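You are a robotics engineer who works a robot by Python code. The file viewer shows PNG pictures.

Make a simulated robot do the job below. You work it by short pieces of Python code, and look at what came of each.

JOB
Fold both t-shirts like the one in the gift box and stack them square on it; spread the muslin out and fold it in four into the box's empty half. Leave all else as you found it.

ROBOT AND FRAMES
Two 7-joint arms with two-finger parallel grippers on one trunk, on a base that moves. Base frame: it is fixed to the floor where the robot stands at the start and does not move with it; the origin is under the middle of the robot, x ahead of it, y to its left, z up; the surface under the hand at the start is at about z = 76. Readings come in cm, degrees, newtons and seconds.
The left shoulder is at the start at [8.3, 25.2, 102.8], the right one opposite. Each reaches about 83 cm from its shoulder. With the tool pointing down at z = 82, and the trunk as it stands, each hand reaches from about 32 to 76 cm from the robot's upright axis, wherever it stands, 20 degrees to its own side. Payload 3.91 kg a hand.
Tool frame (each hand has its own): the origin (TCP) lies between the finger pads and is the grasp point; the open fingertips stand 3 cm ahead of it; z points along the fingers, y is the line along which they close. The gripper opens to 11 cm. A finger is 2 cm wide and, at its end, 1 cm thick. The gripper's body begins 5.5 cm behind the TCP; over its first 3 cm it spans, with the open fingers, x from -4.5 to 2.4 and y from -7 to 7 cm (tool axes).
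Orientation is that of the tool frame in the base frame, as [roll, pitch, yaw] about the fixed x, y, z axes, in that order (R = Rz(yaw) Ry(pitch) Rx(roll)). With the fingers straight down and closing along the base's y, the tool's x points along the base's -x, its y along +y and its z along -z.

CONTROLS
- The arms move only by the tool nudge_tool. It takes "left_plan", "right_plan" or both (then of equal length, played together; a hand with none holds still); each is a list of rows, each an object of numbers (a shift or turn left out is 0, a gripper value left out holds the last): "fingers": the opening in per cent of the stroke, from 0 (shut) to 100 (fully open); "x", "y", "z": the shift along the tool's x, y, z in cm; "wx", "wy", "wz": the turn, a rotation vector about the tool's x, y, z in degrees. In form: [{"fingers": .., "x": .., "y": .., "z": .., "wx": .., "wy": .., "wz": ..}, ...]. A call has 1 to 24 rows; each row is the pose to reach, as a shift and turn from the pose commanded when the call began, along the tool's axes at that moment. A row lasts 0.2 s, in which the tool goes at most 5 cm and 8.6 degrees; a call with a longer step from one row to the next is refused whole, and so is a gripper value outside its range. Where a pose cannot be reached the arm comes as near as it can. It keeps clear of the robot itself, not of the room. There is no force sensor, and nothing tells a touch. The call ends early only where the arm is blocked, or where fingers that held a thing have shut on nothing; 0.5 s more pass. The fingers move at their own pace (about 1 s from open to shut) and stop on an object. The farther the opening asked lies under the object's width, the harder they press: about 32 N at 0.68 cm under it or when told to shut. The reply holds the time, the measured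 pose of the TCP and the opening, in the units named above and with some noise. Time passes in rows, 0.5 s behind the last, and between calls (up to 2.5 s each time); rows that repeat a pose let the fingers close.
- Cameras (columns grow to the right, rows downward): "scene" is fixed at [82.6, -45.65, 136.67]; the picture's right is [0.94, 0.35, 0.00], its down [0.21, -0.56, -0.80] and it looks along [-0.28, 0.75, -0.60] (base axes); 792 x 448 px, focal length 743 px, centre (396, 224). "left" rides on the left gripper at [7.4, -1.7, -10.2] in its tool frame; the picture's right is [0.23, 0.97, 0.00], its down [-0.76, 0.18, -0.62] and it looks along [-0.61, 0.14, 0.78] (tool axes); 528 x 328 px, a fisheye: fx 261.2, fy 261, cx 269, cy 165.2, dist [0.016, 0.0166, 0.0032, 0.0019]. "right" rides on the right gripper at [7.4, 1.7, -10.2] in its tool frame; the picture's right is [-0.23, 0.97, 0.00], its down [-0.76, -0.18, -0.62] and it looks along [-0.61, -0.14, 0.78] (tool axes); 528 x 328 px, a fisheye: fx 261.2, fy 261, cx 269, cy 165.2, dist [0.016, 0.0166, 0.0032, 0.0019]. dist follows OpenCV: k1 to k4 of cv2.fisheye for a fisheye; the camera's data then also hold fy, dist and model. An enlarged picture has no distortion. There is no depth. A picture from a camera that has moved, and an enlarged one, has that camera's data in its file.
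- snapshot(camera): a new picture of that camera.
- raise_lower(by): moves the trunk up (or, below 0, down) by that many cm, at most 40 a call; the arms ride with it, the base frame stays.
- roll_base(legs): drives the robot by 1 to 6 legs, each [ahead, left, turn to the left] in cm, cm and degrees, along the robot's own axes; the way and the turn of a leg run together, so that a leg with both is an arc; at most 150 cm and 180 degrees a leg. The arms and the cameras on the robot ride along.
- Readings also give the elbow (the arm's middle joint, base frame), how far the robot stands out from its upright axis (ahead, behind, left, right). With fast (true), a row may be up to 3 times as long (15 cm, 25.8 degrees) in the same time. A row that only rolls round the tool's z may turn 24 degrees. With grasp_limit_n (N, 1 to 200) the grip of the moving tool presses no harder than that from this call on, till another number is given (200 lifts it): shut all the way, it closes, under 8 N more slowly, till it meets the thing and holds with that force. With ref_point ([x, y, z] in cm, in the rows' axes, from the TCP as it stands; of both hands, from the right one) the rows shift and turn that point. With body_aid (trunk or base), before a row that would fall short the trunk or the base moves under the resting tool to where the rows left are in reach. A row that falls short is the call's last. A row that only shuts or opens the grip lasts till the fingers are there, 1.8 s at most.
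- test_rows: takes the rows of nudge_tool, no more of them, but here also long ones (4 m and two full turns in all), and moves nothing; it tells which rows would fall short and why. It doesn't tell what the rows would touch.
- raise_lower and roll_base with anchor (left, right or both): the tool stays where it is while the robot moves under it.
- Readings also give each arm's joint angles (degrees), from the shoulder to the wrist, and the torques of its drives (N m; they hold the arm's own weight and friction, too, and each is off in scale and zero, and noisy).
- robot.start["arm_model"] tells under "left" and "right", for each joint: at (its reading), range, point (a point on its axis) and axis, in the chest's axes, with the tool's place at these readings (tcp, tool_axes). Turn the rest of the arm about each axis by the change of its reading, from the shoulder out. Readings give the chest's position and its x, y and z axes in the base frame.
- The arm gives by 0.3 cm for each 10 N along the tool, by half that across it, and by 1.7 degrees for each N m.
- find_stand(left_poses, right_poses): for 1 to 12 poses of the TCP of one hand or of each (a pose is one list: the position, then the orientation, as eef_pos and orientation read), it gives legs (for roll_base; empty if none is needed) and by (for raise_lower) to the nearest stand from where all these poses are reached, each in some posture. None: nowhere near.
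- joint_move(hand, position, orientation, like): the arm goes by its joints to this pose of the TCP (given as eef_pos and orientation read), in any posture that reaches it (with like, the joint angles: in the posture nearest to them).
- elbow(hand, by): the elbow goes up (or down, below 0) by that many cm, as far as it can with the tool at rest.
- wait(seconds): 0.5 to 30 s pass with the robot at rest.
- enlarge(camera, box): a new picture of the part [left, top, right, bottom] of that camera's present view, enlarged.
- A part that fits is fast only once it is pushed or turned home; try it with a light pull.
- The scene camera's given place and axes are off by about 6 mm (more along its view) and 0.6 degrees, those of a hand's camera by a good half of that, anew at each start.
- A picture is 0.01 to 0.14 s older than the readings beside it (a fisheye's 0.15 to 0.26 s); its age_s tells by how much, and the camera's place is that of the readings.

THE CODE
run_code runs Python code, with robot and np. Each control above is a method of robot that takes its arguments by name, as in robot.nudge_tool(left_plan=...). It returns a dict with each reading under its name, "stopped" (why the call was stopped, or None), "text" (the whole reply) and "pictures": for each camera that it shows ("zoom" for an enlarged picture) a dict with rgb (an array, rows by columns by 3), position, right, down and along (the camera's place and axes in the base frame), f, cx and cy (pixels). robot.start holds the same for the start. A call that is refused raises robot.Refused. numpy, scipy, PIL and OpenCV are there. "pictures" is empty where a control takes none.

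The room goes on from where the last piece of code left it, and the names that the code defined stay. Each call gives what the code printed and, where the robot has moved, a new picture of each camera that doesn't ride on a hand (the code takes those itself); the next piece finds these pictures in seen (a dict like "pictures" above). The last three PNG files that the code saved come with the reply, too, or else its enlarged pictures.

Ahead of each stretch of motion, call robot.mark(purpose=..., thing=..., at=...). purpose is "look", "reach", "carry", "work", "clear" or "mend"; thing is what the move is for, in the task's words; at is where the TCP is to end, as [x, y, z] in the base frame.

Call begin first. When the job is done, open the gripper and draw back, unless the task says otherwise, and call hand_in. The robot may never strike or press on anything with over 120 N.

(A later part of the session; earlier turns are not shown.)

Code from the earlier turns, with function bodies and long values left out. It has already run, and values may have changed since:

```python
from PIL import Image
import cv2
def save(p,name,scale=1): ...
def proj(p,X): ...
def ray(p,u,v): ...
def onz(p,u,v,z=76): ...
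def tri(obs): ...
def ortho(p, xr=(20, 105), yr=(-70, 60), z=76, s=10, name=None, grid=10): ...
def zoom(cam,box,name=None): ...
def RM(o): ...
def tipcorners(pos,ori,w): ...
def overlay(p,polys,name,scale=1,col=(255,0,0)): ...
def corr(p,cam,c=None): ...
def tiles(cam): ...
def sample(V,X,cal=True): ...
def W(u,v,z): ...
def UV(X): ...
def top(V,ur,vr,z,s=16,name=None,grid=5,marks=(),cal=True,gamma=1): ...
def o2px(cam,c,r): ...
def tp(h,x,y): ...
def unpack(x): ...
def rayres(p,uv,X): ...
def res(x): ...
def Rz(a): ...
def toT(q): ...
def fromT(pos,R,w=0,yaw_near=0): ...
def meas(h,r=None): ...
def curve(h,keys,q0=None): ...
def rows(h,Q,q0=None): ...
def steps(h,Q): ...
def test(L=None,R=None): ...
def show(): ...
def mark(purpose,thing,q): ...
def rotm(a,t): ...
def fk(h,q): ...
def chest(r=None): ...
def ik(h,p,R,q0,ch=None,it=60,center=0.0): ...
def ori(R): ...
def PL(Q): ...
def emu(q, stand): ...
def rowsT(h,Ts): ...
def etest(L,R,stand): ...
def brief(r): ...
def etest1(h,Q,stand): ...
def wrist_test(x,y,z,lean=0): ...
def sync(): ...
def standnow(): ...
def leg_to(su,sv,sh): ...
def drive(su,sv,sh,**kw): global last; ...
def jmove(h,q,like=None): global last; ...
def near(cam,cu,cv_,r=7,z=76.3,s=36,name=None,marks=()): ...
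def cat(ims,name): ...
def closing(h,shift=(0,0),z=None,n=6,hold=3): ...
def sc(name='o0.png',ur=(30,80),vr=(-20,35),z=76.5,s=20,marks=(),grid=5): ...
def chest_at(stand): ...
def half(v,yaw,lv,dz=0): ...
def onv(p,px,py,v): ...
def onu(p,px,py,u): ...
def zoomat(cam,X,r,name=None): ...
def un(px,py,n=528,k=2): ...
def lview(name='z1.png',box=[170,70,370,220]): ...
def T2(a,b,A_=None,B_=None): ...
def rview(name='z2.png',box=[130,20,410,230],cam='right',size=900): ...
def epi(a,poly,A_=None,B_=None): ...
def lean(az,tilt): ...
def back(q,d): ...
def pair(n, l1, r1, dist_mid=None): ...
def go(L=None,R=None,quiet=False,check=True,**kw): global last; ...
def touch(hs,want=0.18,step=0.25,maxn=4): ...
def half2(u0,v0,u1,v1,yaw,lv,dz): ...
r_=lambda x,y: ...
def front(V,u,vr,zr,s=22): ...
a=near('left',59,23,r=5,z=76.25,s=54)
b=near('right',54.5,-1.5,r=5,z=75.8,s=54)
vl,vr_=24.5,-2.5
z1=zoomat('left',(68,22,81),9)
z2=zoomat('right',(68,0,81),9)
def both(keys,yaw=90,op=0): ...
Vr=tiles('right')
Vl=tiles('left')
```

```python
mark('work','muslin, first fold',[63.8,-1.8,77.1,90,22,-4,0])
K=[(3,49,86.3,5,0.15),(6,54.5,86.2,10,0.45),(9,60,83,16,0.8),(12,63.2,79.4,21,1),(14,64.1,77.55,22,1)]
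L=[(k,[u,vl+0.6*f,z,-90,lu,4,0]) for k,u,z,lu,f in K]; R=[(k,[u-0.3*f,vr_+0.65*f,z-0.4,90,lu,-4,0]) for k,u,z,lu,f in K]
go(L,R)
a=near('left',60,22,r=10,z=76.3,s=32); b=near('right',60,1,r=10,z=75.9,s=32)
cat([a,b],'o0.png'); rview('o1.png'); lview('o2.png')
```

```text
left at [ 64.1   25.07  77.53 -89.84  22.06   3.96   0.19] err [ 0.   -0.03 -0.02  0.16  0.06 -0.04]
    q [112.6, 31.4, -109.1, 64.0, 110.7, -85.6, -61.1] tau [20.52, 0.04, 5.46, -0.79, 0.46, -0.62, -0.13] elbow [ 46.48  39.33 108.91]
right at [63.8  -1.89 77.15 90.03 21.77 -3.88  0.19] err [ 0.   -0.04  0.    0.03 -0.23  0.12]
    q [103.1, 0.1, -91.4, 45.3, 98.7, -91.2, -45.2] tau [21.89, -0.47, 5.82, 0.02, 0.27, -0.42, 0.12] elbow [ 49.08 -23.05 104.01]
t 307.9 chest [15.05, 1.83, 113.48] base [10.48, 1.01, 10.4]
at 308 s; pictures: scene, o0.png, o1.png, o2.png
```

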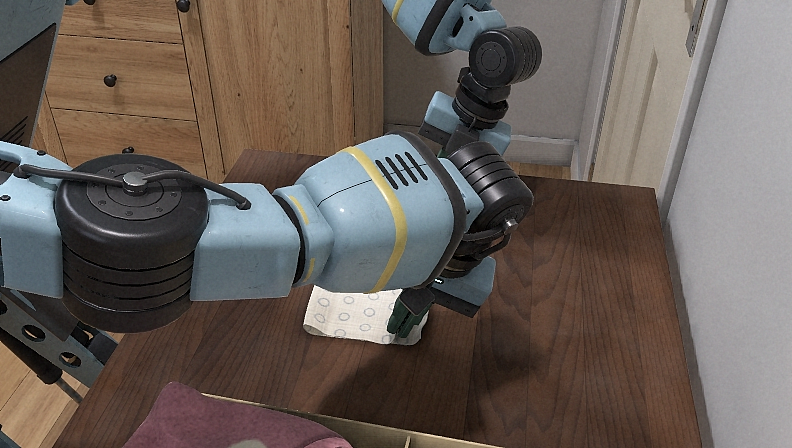

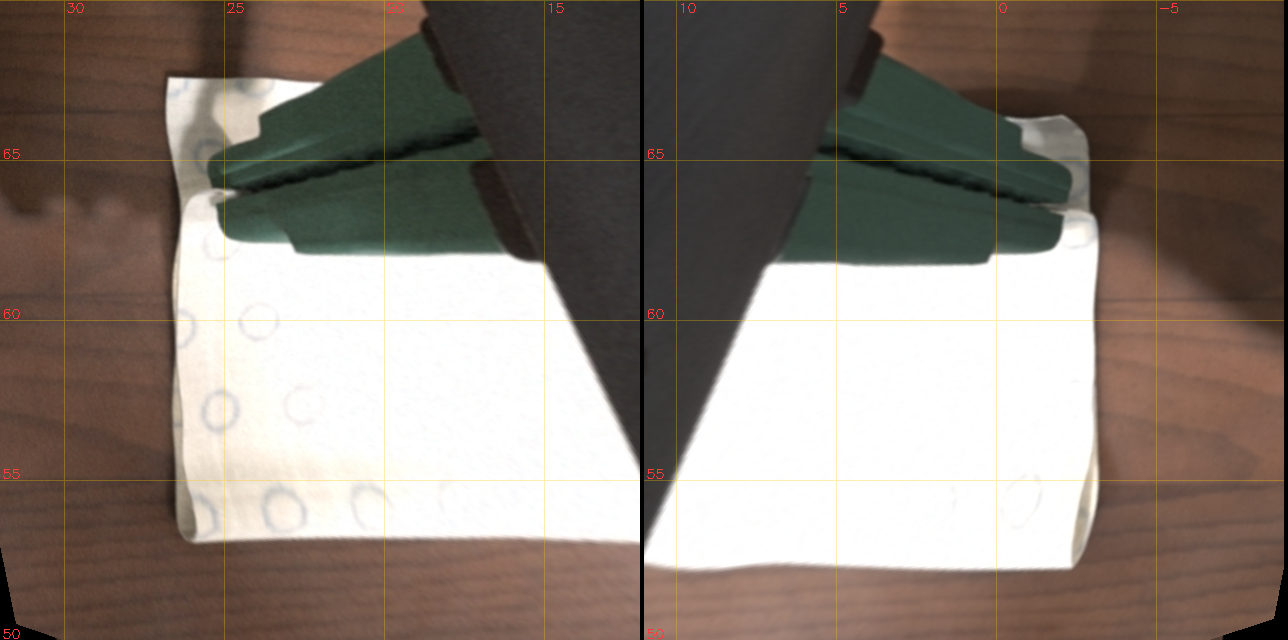

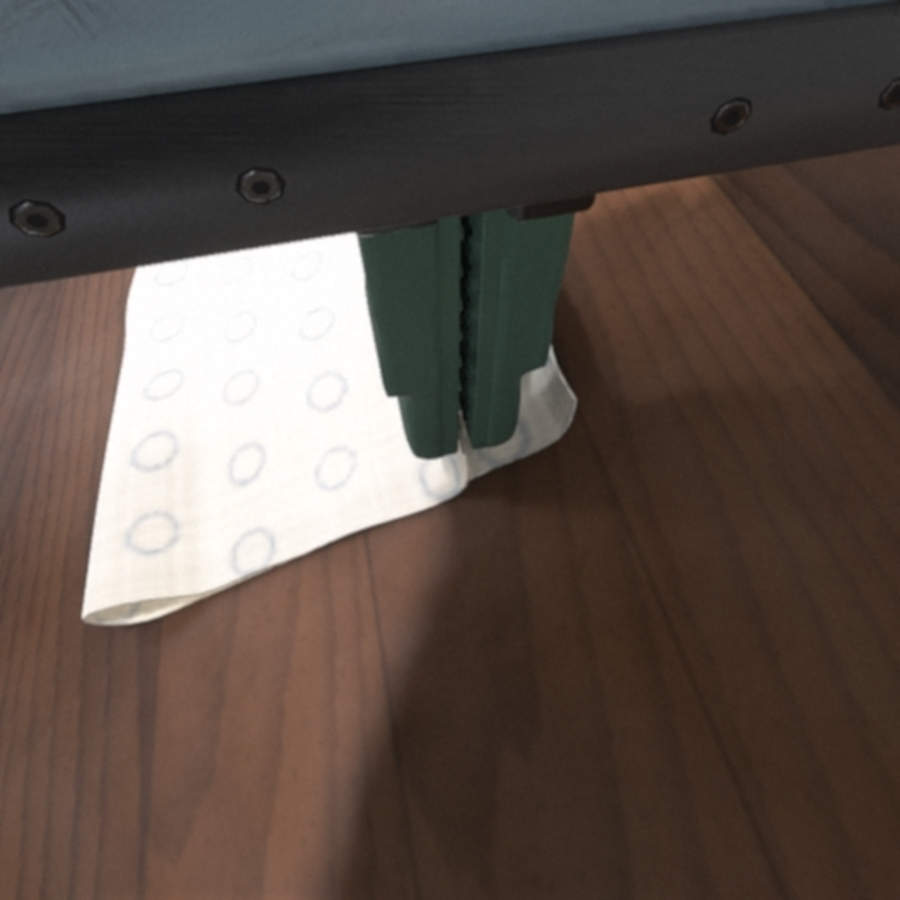

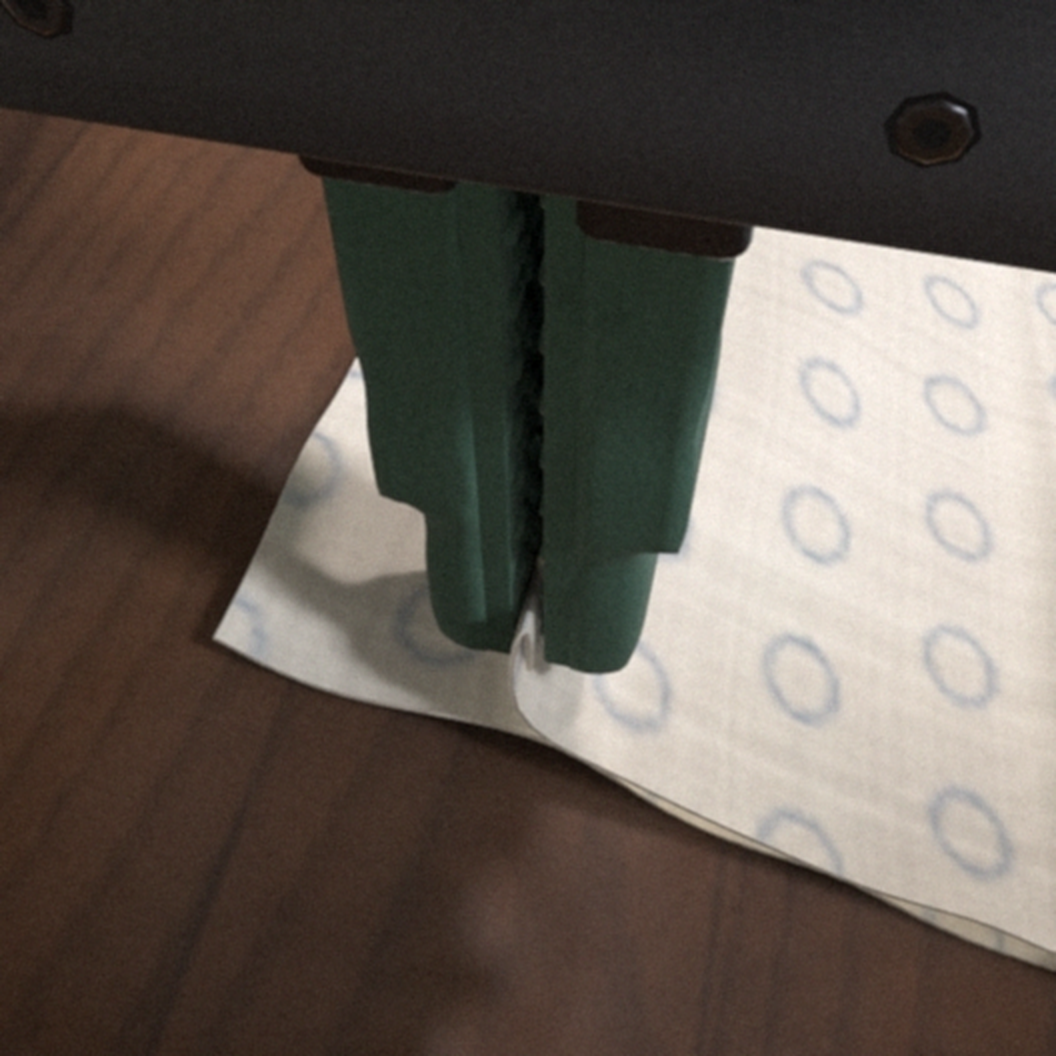

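```python
mark('clear','muslin, first fold',[46,-22,94,50,0,-5,4])
L=[(1,[64.1,25.1,77.6,-90,22,4,1.7]),(2,[64.3,25.1,77.6,-90,21,4,1.7]),(6,[68.6,25.1,77.15,-90,5,4,1.7]),(8,[69.3,25.2,80,-86,0,4,2.4]),(13,[65,25.6,86,-50,0,2,3.6]),(20,[60.2,25.6,81,0,0,0,3.8])]
R=[(1,[63.8,-1.85,77.2,90,22,-4,1.7]),(2,[64,-1.85,77.2,90,21,-4,1.7]),(6,[68.2,-1.85,76.75,90,5,-4,1.7]),(8,[68.9,-2,80,88,0,-4,2.4]),(13,[62,-8,91,75,0,-5,3.6]),(20,[46,-22,94,50,0,-5,4])]
go(L,R)
sc('o0.png',ur=(46,74),vr=(-10,32),z=76.2,s=24)
Vl=tiles('left'); top(Vl,(46,74),(-10,32),76.4,s=24,name='o1.png')
```

```text
Traceback (most recent call last):
  File "code119", line 4, in <module>
    go(L,R)
    ~~^^^^^
  File "code65", line 11, in go
    assert s[0]<=15 and s[1]<=25 and kw.get('fast'),(h,s)
           ^^^^^^^^^^^^^^^^^^^^^^^^^^^^^^^^^^^^^^^^
AssertionError: ('left', (np.float64(1.8235087769233986), np.float64(9.481470818813293)))
at 308 s; pictures: none, as the robot has not moved
```

```python
L=[(1,[64.1,25.1,77.6,-90,22,4,1.7]),(2,[64.3,25.1,77.6,-90,21,4,1.7]),(6,[68.6,25.1,77.15,-90,5,4,1.7]),(8,[69.3,25.2,80,-85,0,4,2.4]),(14,[65,25.6,86,-48,0,2,3.6]),(22,[60.2,25.6,81,0,0,0,3.8])]
R=[(1,[63.8,-1.85,77.2,90,22,-4,1.7]),(2,[64,-1.85,77.2,90,21,-4,1.7]),(6,[68.2,-1.85,76.75,90,5,-4,1.7]),(8,[68.9,-2,80,88,0,-4,2.4]),(14,[62,-8,91,75,0,-5,3.6]),(22,[46,-22,94,50,0,-5,4])]
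go(L,R)
sc('o0.png',ur=(46,74),vr=(-10,32),z=76.2,s=24)
Vl=tiles('left'); top(Vl,(46,74),(-10,32),76.4,s=24,name='o1.png')
```

```text
left at [60.23 25.6  81.03 -0.1  -0.2   0.    3.78] err [ 0.03 -0.    0.03 -0.1  -0.2   0.  ]
    q [126.0, 47.4, -117.6, 103.7, 90.3, -67.7, 54.7] tau [16.38, -1.1, 6.46, 0.22, 0.23, -0.26, -0.17] elbow [ 41.29  47.08 114.6 ]
right at [ 45.99 -21.96  94.02  49.9   -0.08  -4.9    4.08] err [-0.01  0.04  0.02 -0.1  -0.08  0.1 ]
    q [122.6, 59.4, -87.7, 136.7, 97.3, -87.8, 27.6] tau [13.57, -0.53, 7.06, -2.02, 0.04, -0.14, 0.04] elbow [ 36.47 -53.18 114.2 ]
t 312.9 chest [15.05, 1.86, 113.39] base [10.48, 1.01, 10.4]
at 313 s; pictures: scene, o0.png, o1.png
```

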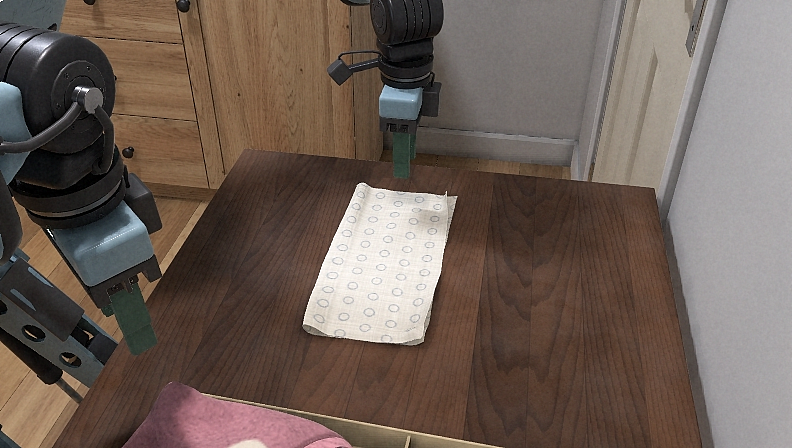

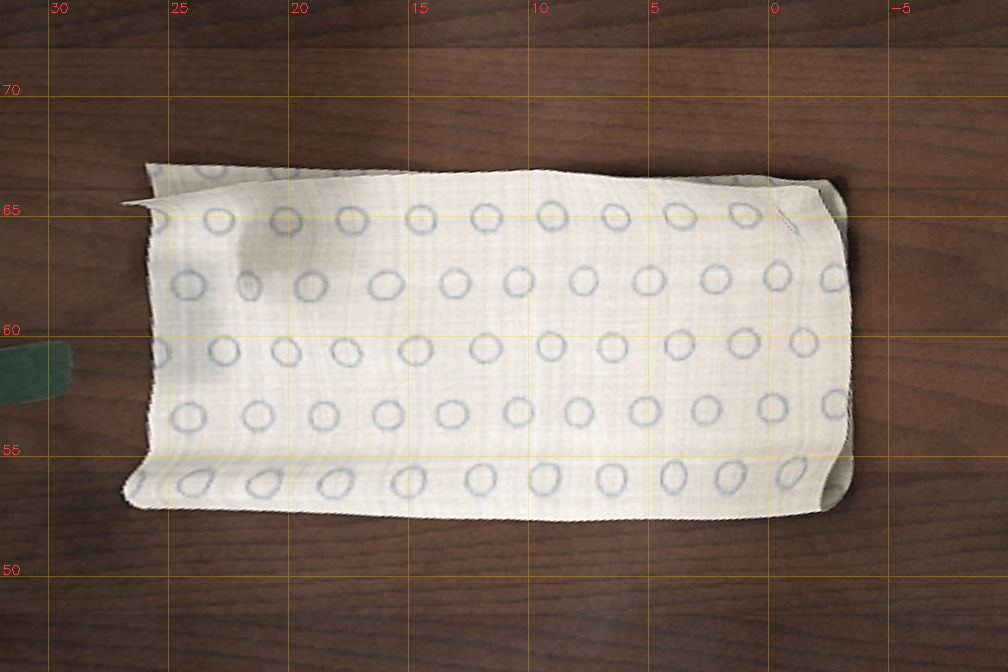

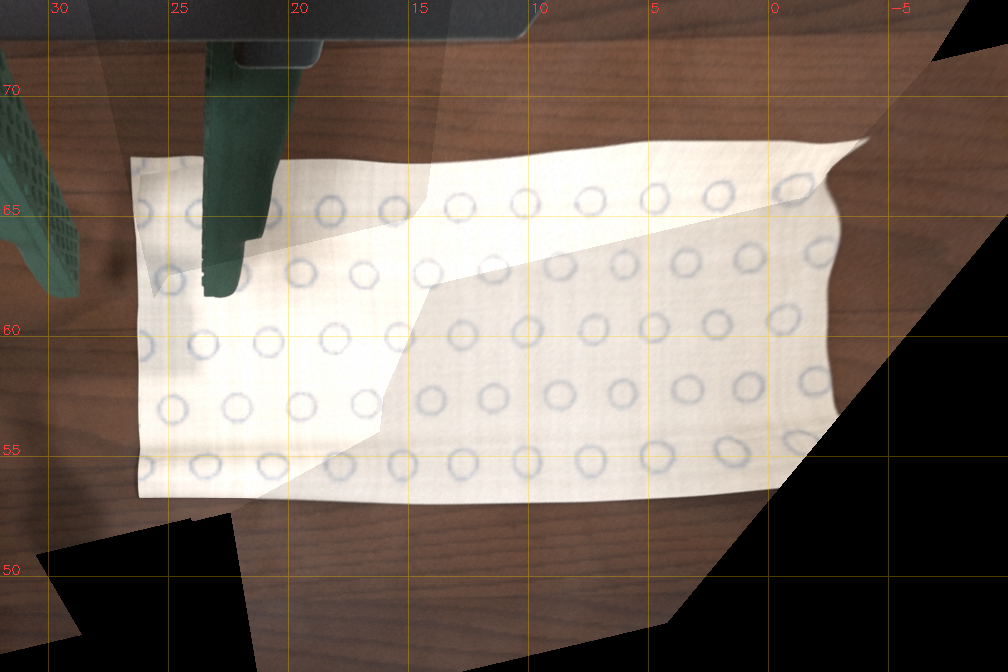

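```python
z1=zoomat('scene',(61,24,76.5),6); z2=zoomat('scene',(60,-1,76.5),6)
Image.fromarray(np.vstack([z1['rgb'],z2['rgb']])).resize((1188,1344),Image.LANCZOS).save('o0.png')
a=near('left',60.5,24,r=8.5,z=76.3,s=50,name='o1.png')
z=zoomat('right',(62,2,76.5),10); Image.fromarray(z['rgb']).resize((1056,1056),Image.LANCZOS).save('o2.png')
```

```text
at 313 s; pictures: o0.png, o1.png, o2.png
```

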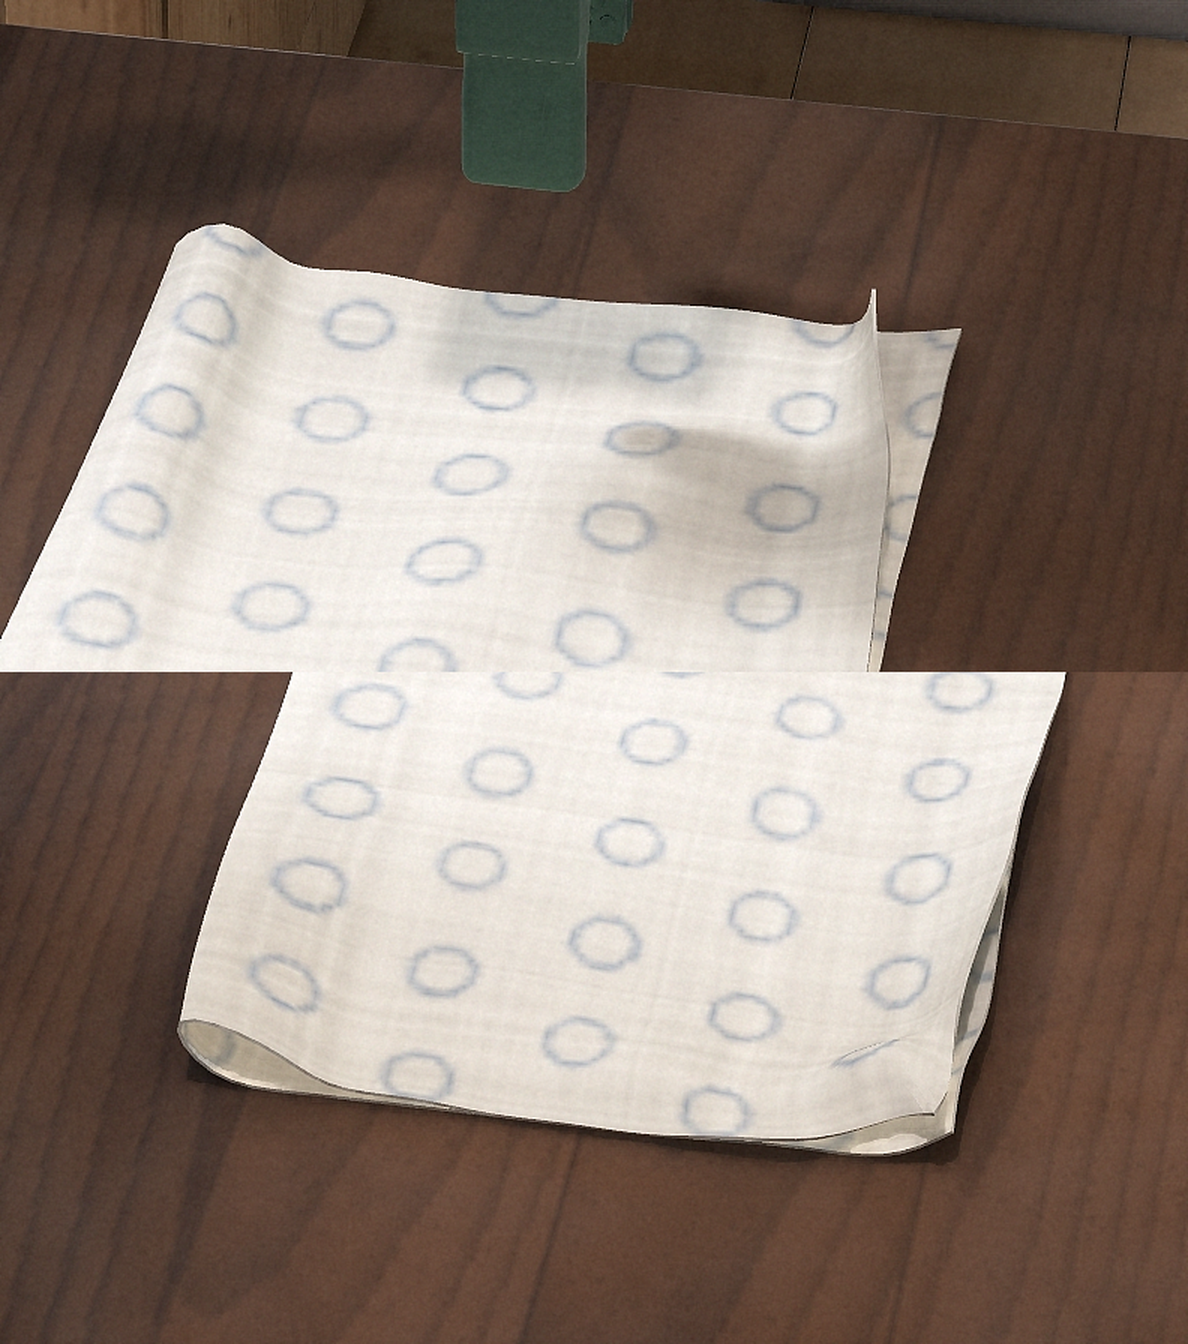

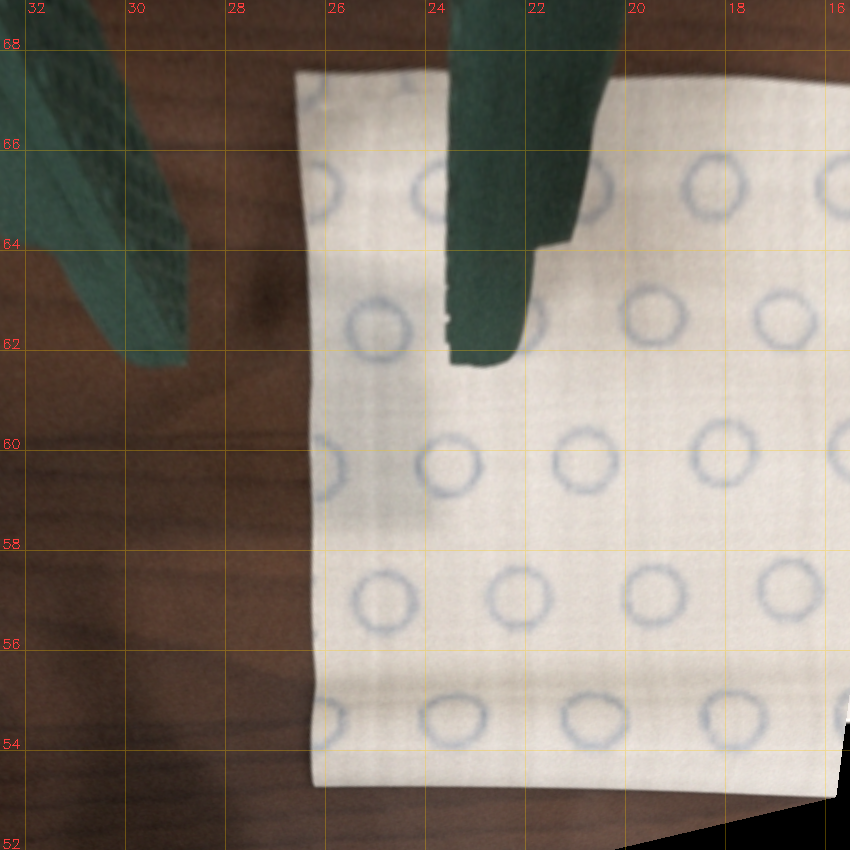

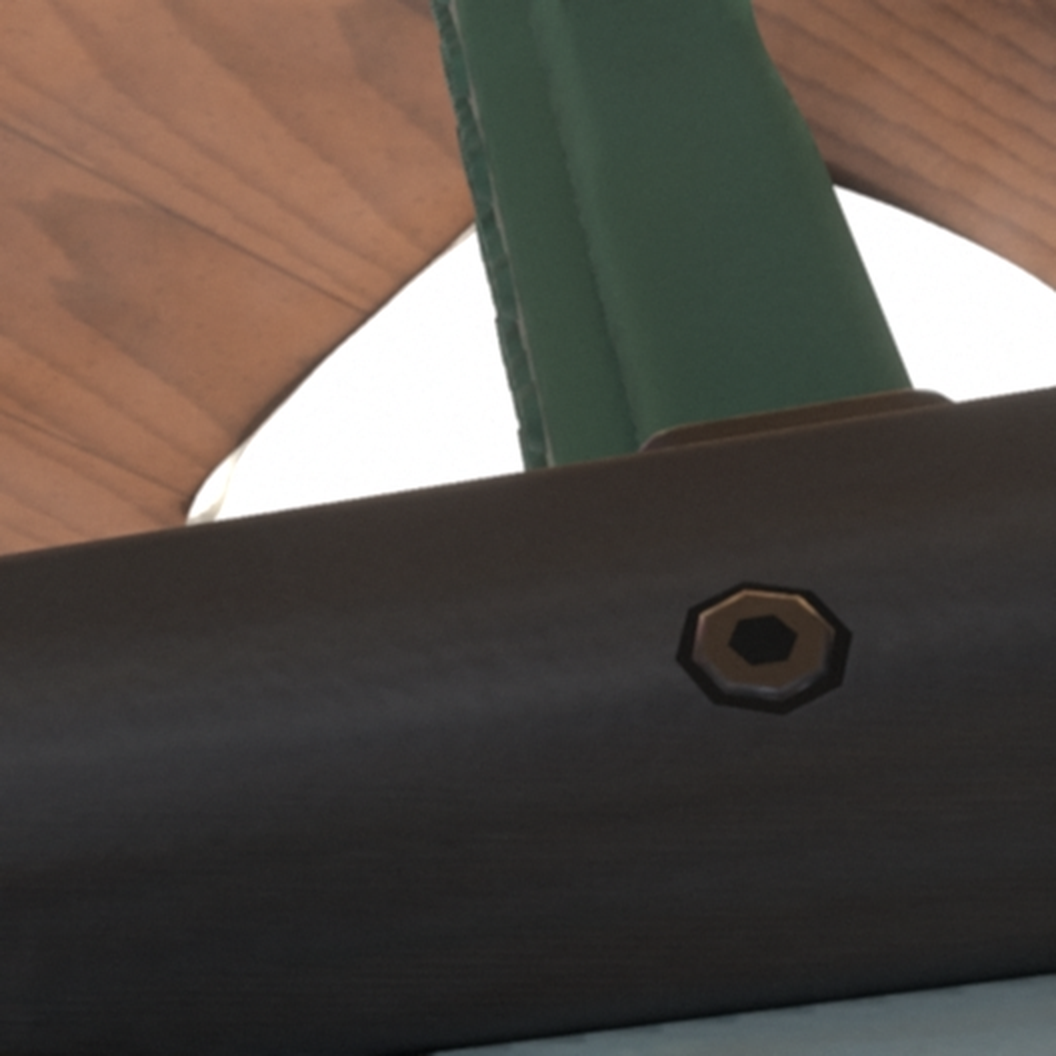

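```python
mark('reach','muslin, end of the folded strip',[60.4,25.0,76.1,0,0,0,3.6])
go([(4,[60.4,25.0,76.2,0,0,0,3.6])],quiet=True)
touch(['left'])
go(closing('left',shift=(0,-1.4)))
near('left',60.5,22,r=8.5,z=76.3,s=44,name='o1.png'); zoomat('scene',(60,22,77),7,'o0.png')
```

```text
{'left': (np.float64(76.12), np.float64(0.17))}
left at [60.49 23.6  76.12  0.1  -0.2   0.1   0.27] err [ 0.09  0.    0.17  0.1  -0.2   0.1 ]
    q [120.0, 42.7, -118.4, 99.7, 86.8, -63.0, 57.3] tau [15.06, -0.15, 5.68, 1.33, 0.27, -0.14, -0.13] elbow [ 43.07  45.04 112.1 ]
right at [ 46.   -21.95  94.02  50.     0.07  -4.89   4.08] err [-0.    0.05  0.02  0.    0.07  0.11]
    q [122.5, 59.3, -87.8, 136.5, 97.3, -87.8, 27.5] tau [12.86, -0.78, 6.77, -1.59, -0.05, 0.01, 0.05] elbow [ 36.48 -53.19 114.31]
t 316.4 chest [15.03, 1.83, 113.47] base [10.48, 1.01, 10.4]
at 316 s; pictures: scene, o1.png, o0.png
```

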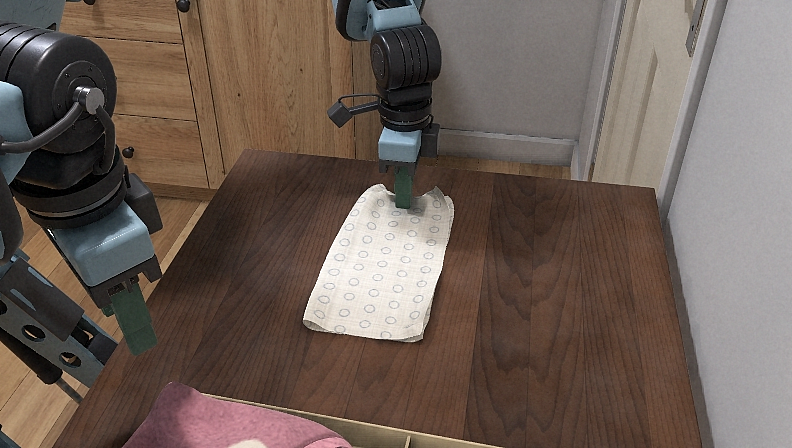

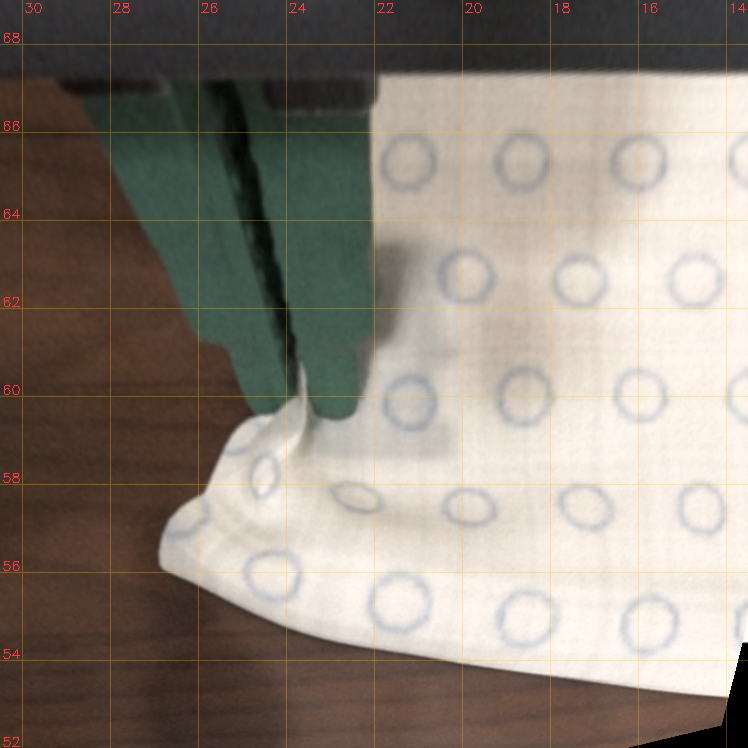

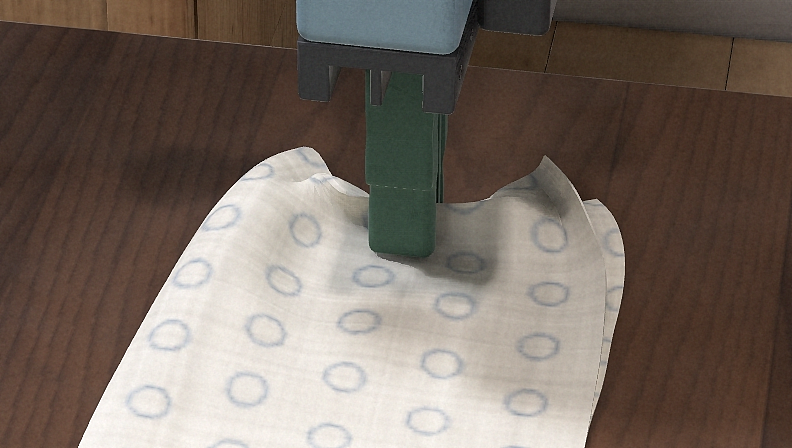

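```python
mark('work','muslin, second fold',[60.1,0.6,77.7,0,0,-22,0])
go([(3,[60.4,22,81,0,0,3,0]),(6,[60.3,17.8,85.3,0,0,0,0]),(9,[60.2,12,86.8,0,0,-6,0]),(11,[60.2,8.5,86,0,0,-10,0])])
sc('o0.png',ur=(46,74),vr=(-10,32),z=76.2,s=24); zoomat('scene',(60,8,80),11,'o1.png'); lview('o2.png')
```

```text
left at [60.19  8.52 85.98 -0.19 -0.13 -9.8   0.27] err [-0.01  0.02 -0.02 -0.19 -0.13  0.2 ]
    q [129.2, 17.4, -113.1, 94.9, 96.9, -79.2, 74.0] tau [18.74, -0.11, 6.69, -0.75, 0.09, -0.35, -0.09] elbow [ 49.05  31.64 117.81]
right at [ 46.01 -21.95  94.03  50.01   0.    -4.97   4.08] err [0.01 0.05 0.03 0.01 0.   0.03]
    q [123.5, 59.4, -88.8, 136.6, 97.5, -87.3, 27.4] tau [12.23, -0.15, 6.61, -1.7, -0.11, 0.09, 0.05] elbow [ 36.49 -53.18 114.47]
t 319.6 chest [15.06, 1.84, 113.42] base [10.48, 1.01, 10.4]
at 320 s; pictures: scene, o0.png, o1.png, o2.png
```

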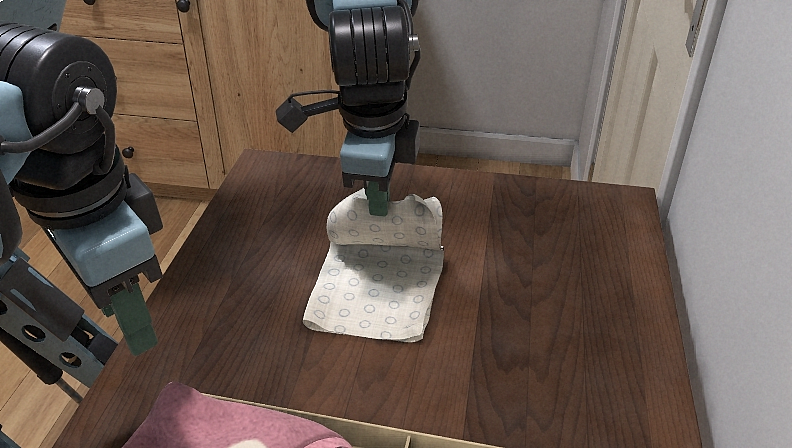

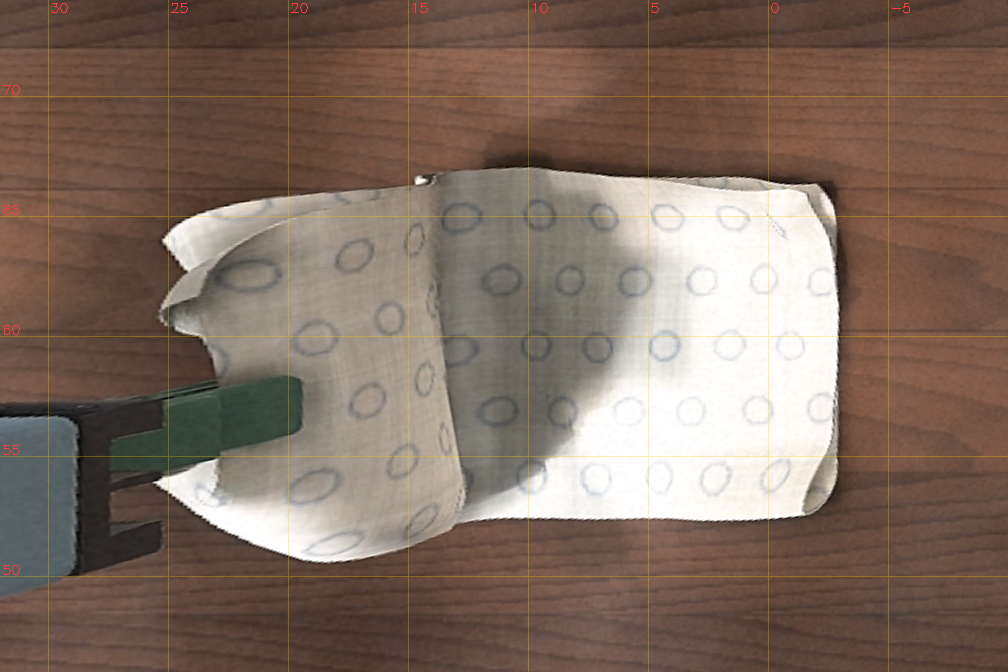

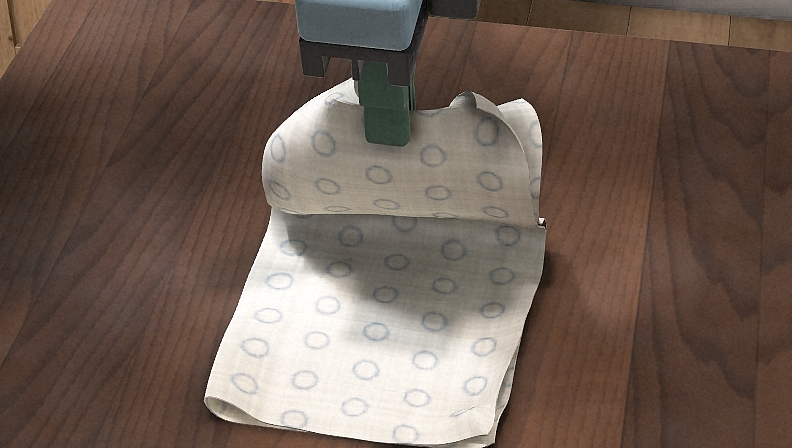

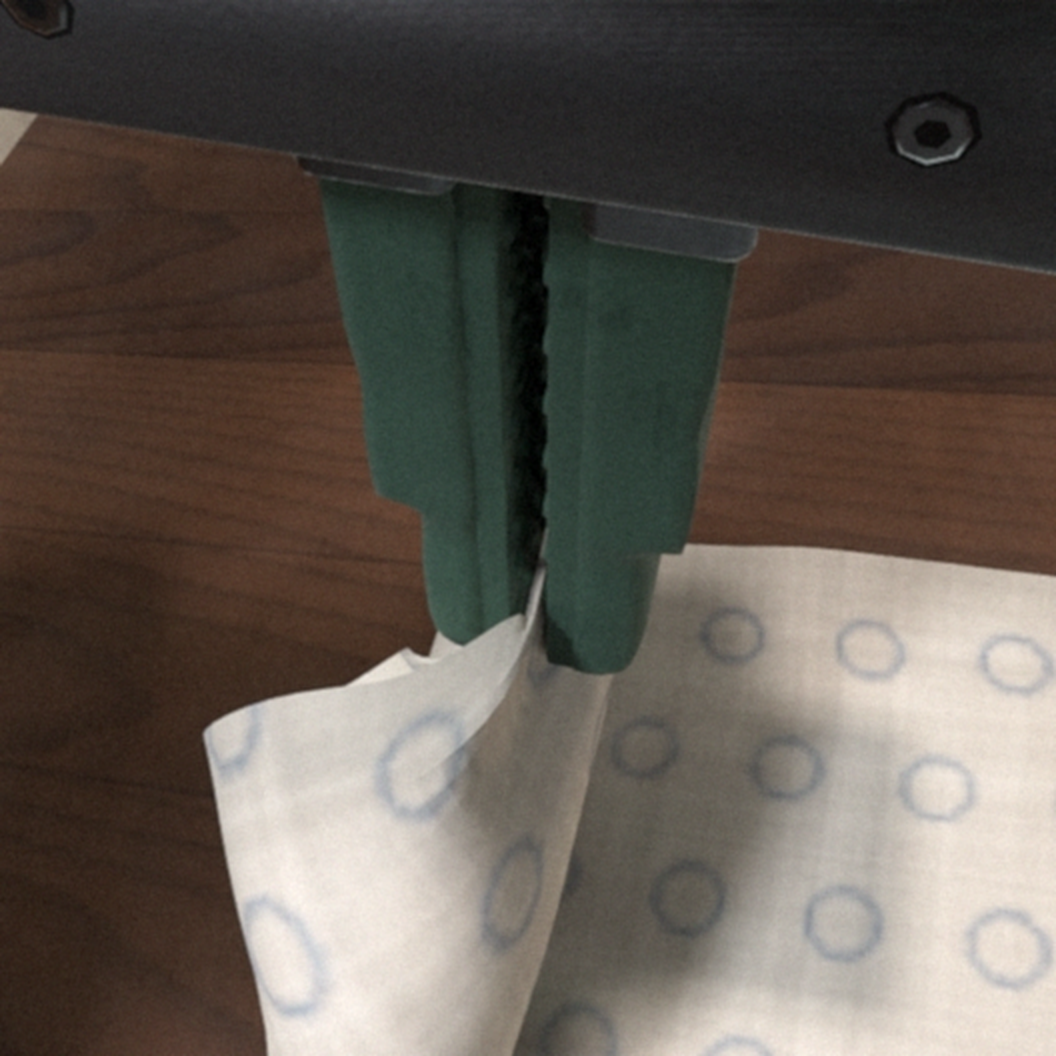

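```python
go([(3,[60.1,4.2,82.8,0,0,-17,0]),(6,[60,1.4,79.5,0,0,-23,0]),(8,[60,0.6,77.9,0,0,-25,0])])
sc('o0.png',ur=(46,74),vr=(-10,22),z=76.4,s=24); near('left',60,4,r=10,z=76.5,s=40,name='o1.png'); lview('o2.png')
```

```text
left at [ 59.97   0.66  77.84   0.16   0.27 -25.     0.27] err [-0.03  0.06 -0.06  0.16  0.27  0.  ]
    q [118.0, -8.3, -119.6, 68.4, 95.5, -86.9, 75.5] tau [19.78, 0.3, 5.63, -0.84, 0.18, -0.61, -0.09] elbow [ 49.44  17.03 111.3 ]
right at [ 46.03 -21.96  93.97  50.     0.07  -4.89   4.08] err [ 0.03  0.04 -0.03  0.    0.07  0.11]
    q [123.3, 59.3, -89.0, 136.5, 97.3, -87.2, 27.4] tau [12.97, -0.35, 7.11, -1.49, 0.03, 0.01, 0.02] elbow [ 36.49 -53.18 114.47]
t 322.0 chest [15.04, 1.84, 113.52] base [10.48, 1.01, 10.4]
at 322 s; pictures: scene, o0.png, o1.png, o2.png
```

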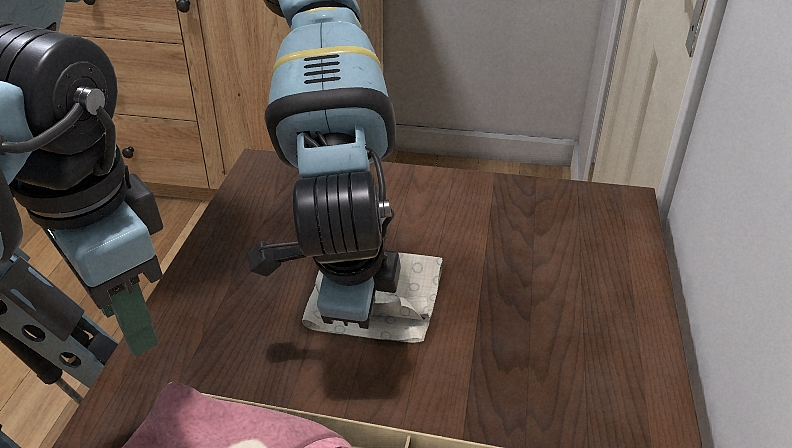

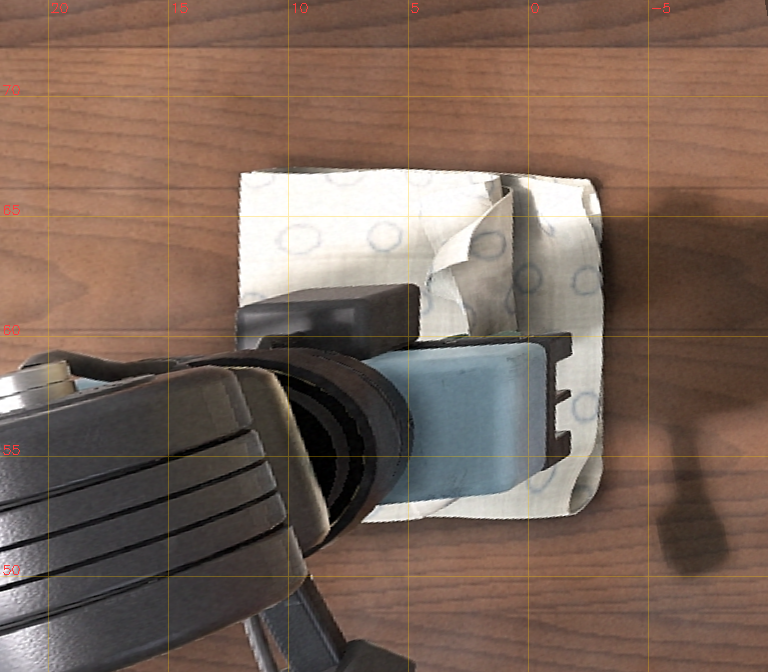

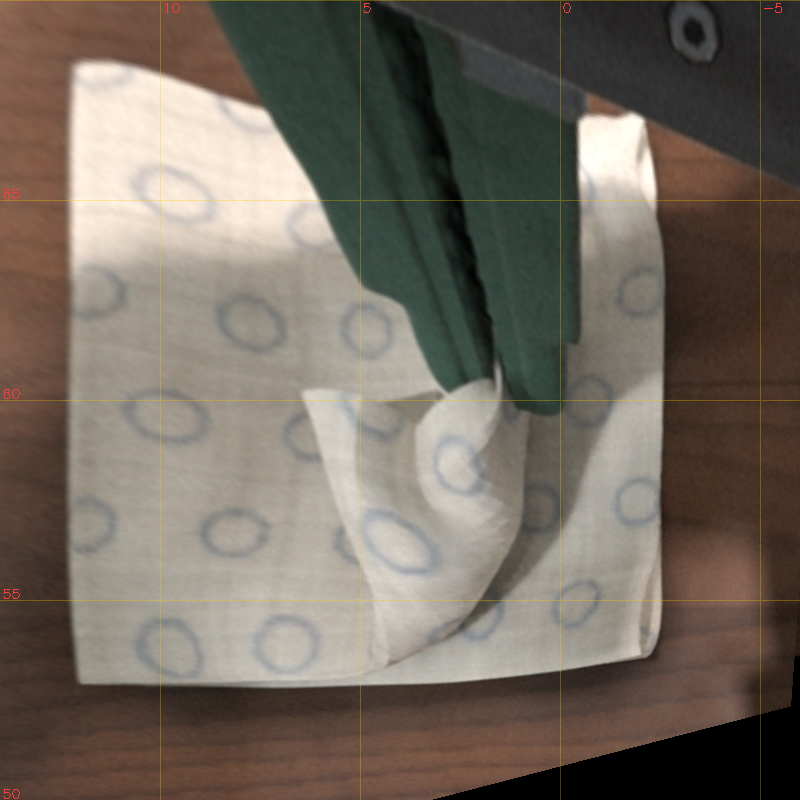

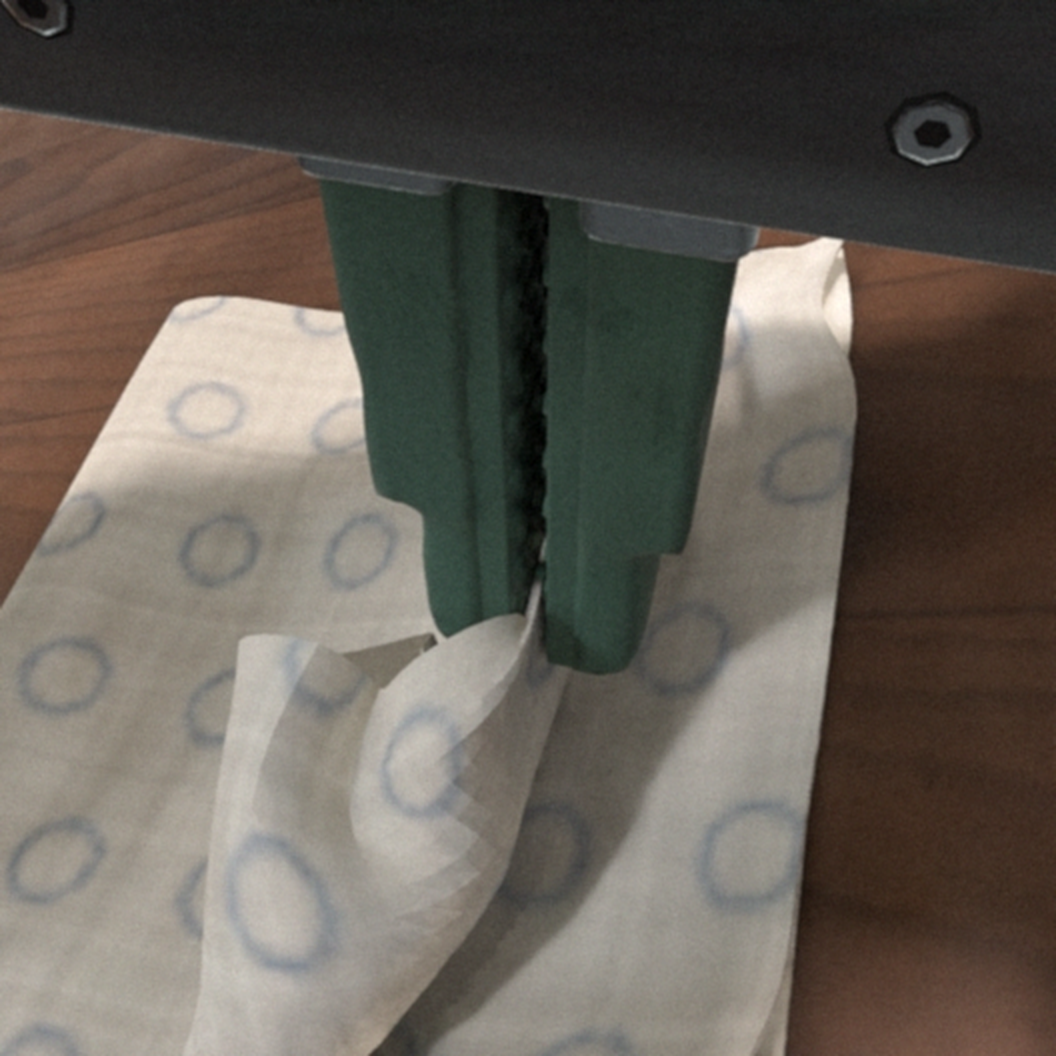

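```python
mark('clear','muslin, second fold',[54,27,92,-20,0,8,3.6])
L=[(1,[60,0.6,77.95,0,0,-25,1.7]),(2,[60,0.4,77.95,0,0,-24,1.7]),(6,[60,-3.8,77.4,0,0,-8,1.7]),(8,[60,-4.4,81,0,0,-3,2.4]),(11,[59,0,89,-4,0,0,3]),(19,[54,27,92,-20,0,8,3.6])]
go(L)
sc('o0.png',ur=(48,72),vr=(-8,18),z=76.4,s=34); zoomat('scene',(60,4,77),8,'o1.png'); near('left',60,4,r=10,z=76.5,s=40,name='o2.png')
```

```text
left at [ 53.96  26.99  91.95 -19.69   0.11   8.35   3.56] err [-0.04 -0.01 -0.05  0.31  0.11  0.35]
    q [132.6, 64.3, -105.7, 119.2, 99.7, -78.4, 33.3] tau [12.66, -2.49, 6.54, 0.25, 0.24, -0.3, -0.04] elbow [ 33.44  53.1  116.21]
right at [ 46.02 -21.96  93.99  50.     0.07  -4.89   4.08] err [ 0.02  0.04 -0.01  0.    0.07  0.11]
    q [123.3, 59.4, -89.0, 136.6, 97.3, -87.2, 27.4] tau [13.11, -0.78, 7.05, -1.81, -0.01, -0.03, 0.09] elbow [ 36.4  -53.16 114.51]
t 326.4 chest [15.03, 1.84, 113.5] base [10.48, 1.01, 10.4]
at 326 s; pictures: scene, o0.png, o1.png, o2.png
```

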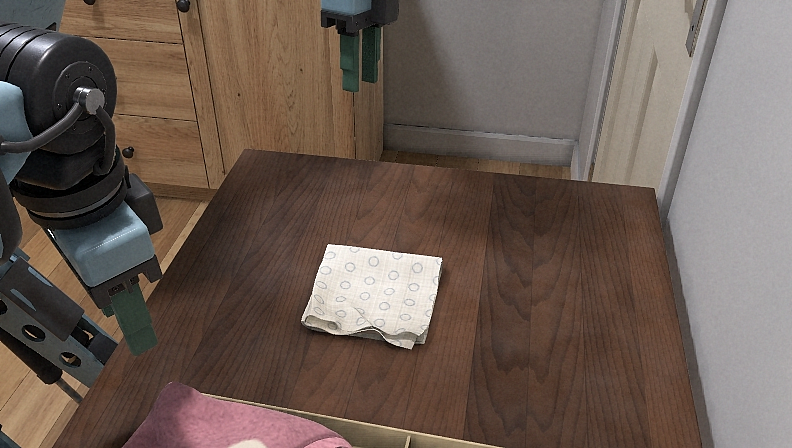

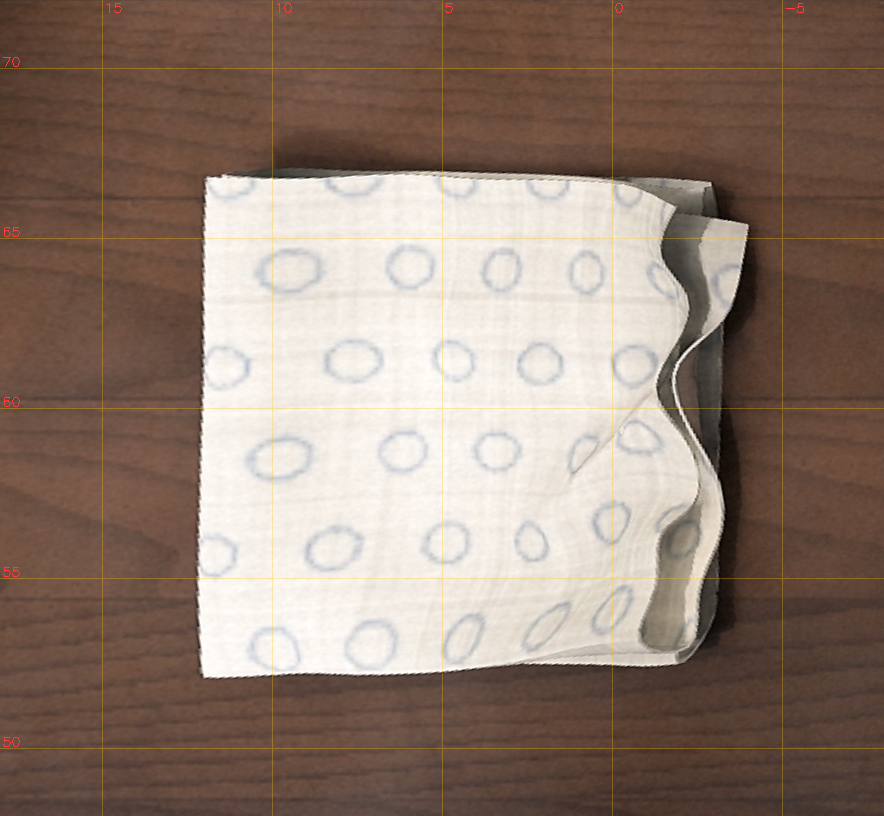

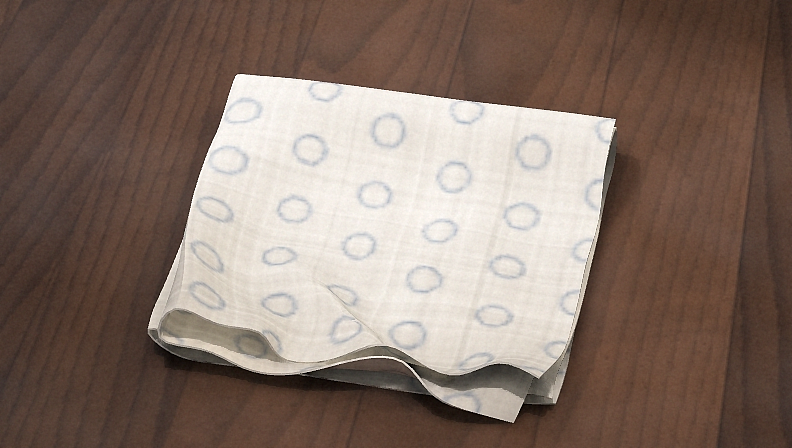

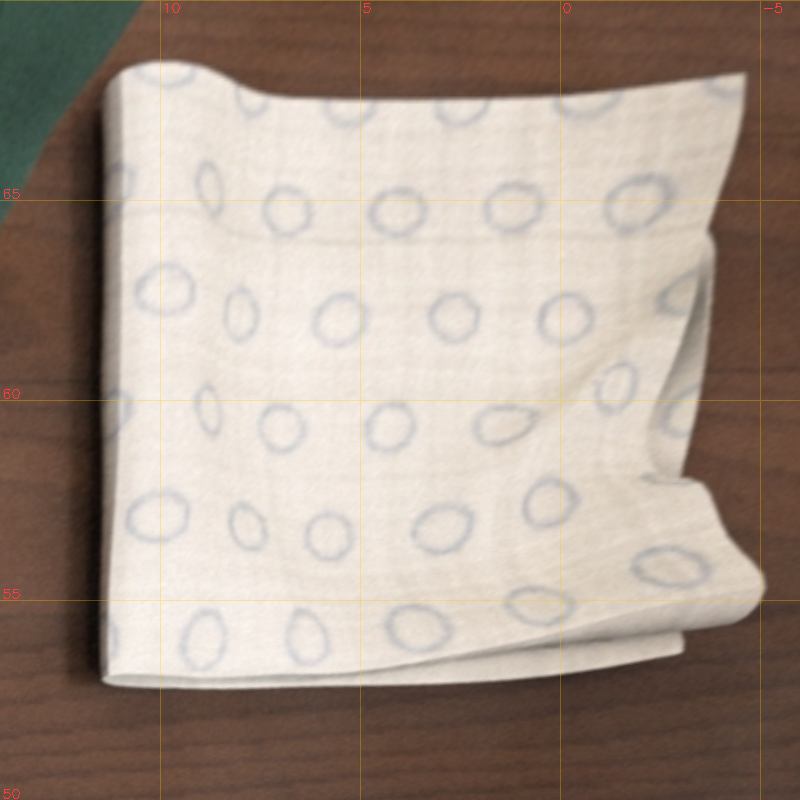

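```python
qP=[59.7,9.9,75.9,0,0,-3,4.2]
print(test(None,np.array([[59.7,9.9,80,0,0,-3,4.2],[59.7,9.9,75.7,0,0,-3,4.2],[61,3,92,10,-5,-5,0],[75,-15,96,55,-20,0,0],[85,-27.5,91,88,-25,0,0],[80,-27.5,83,88,-20,0,0],[73.8,-27.5,77.5,88,-15,0,0],[70.5,-27.5,77.5,88,0,0,1.8]]))['text'])
mark('reach','folded muslin',qP)
go(R=[(6,[54,-5,90,24,0,-5,4.2]),(10,[58.8,7,85,5,0,-4,4.2]),(13,[59.7,9.9,80.2,0,0,-3,4.2])])
near('right',60,7,r=9,z=76.6,s=44,name='o0.png'); rview('o1.png')
```

```text
every row is in reach
every row is in reach
left at [ 53.97  26.97  91.94 -19.68   0.17   8.22   3.56] err [-0.03 -0.03 -0.06  0.32  0.17  0.22]
    q [132.6, 64.2, -105.7, 119.2, 99.6, -78.4, 33.4] tau [13.05, -2.3, 6.63, 0.01, 0.38, -0.13, -0.14] elbow [ 33.53  53.06 116.18]
right at [59.76  9.9  80.15  0.1   0.   -2.7   4.08] err [ 0.06  0.   -0.05  0.1   0.    0.3 ]
    q [109.0, -5.7, -97.2, 68.7, 84.8, -78.4, 75.4] tau [20.03, -0.82, 7.86, 0.25, -0.12, 0.09, 0.05] elbow [ 49.26 -19.73 107.22]
t 329.4 chest [15.03, 1.84, 113.52] base [10.48, 1.01, 10.4]
at 329 s; pictures: scene, o0.png, o1.png
```

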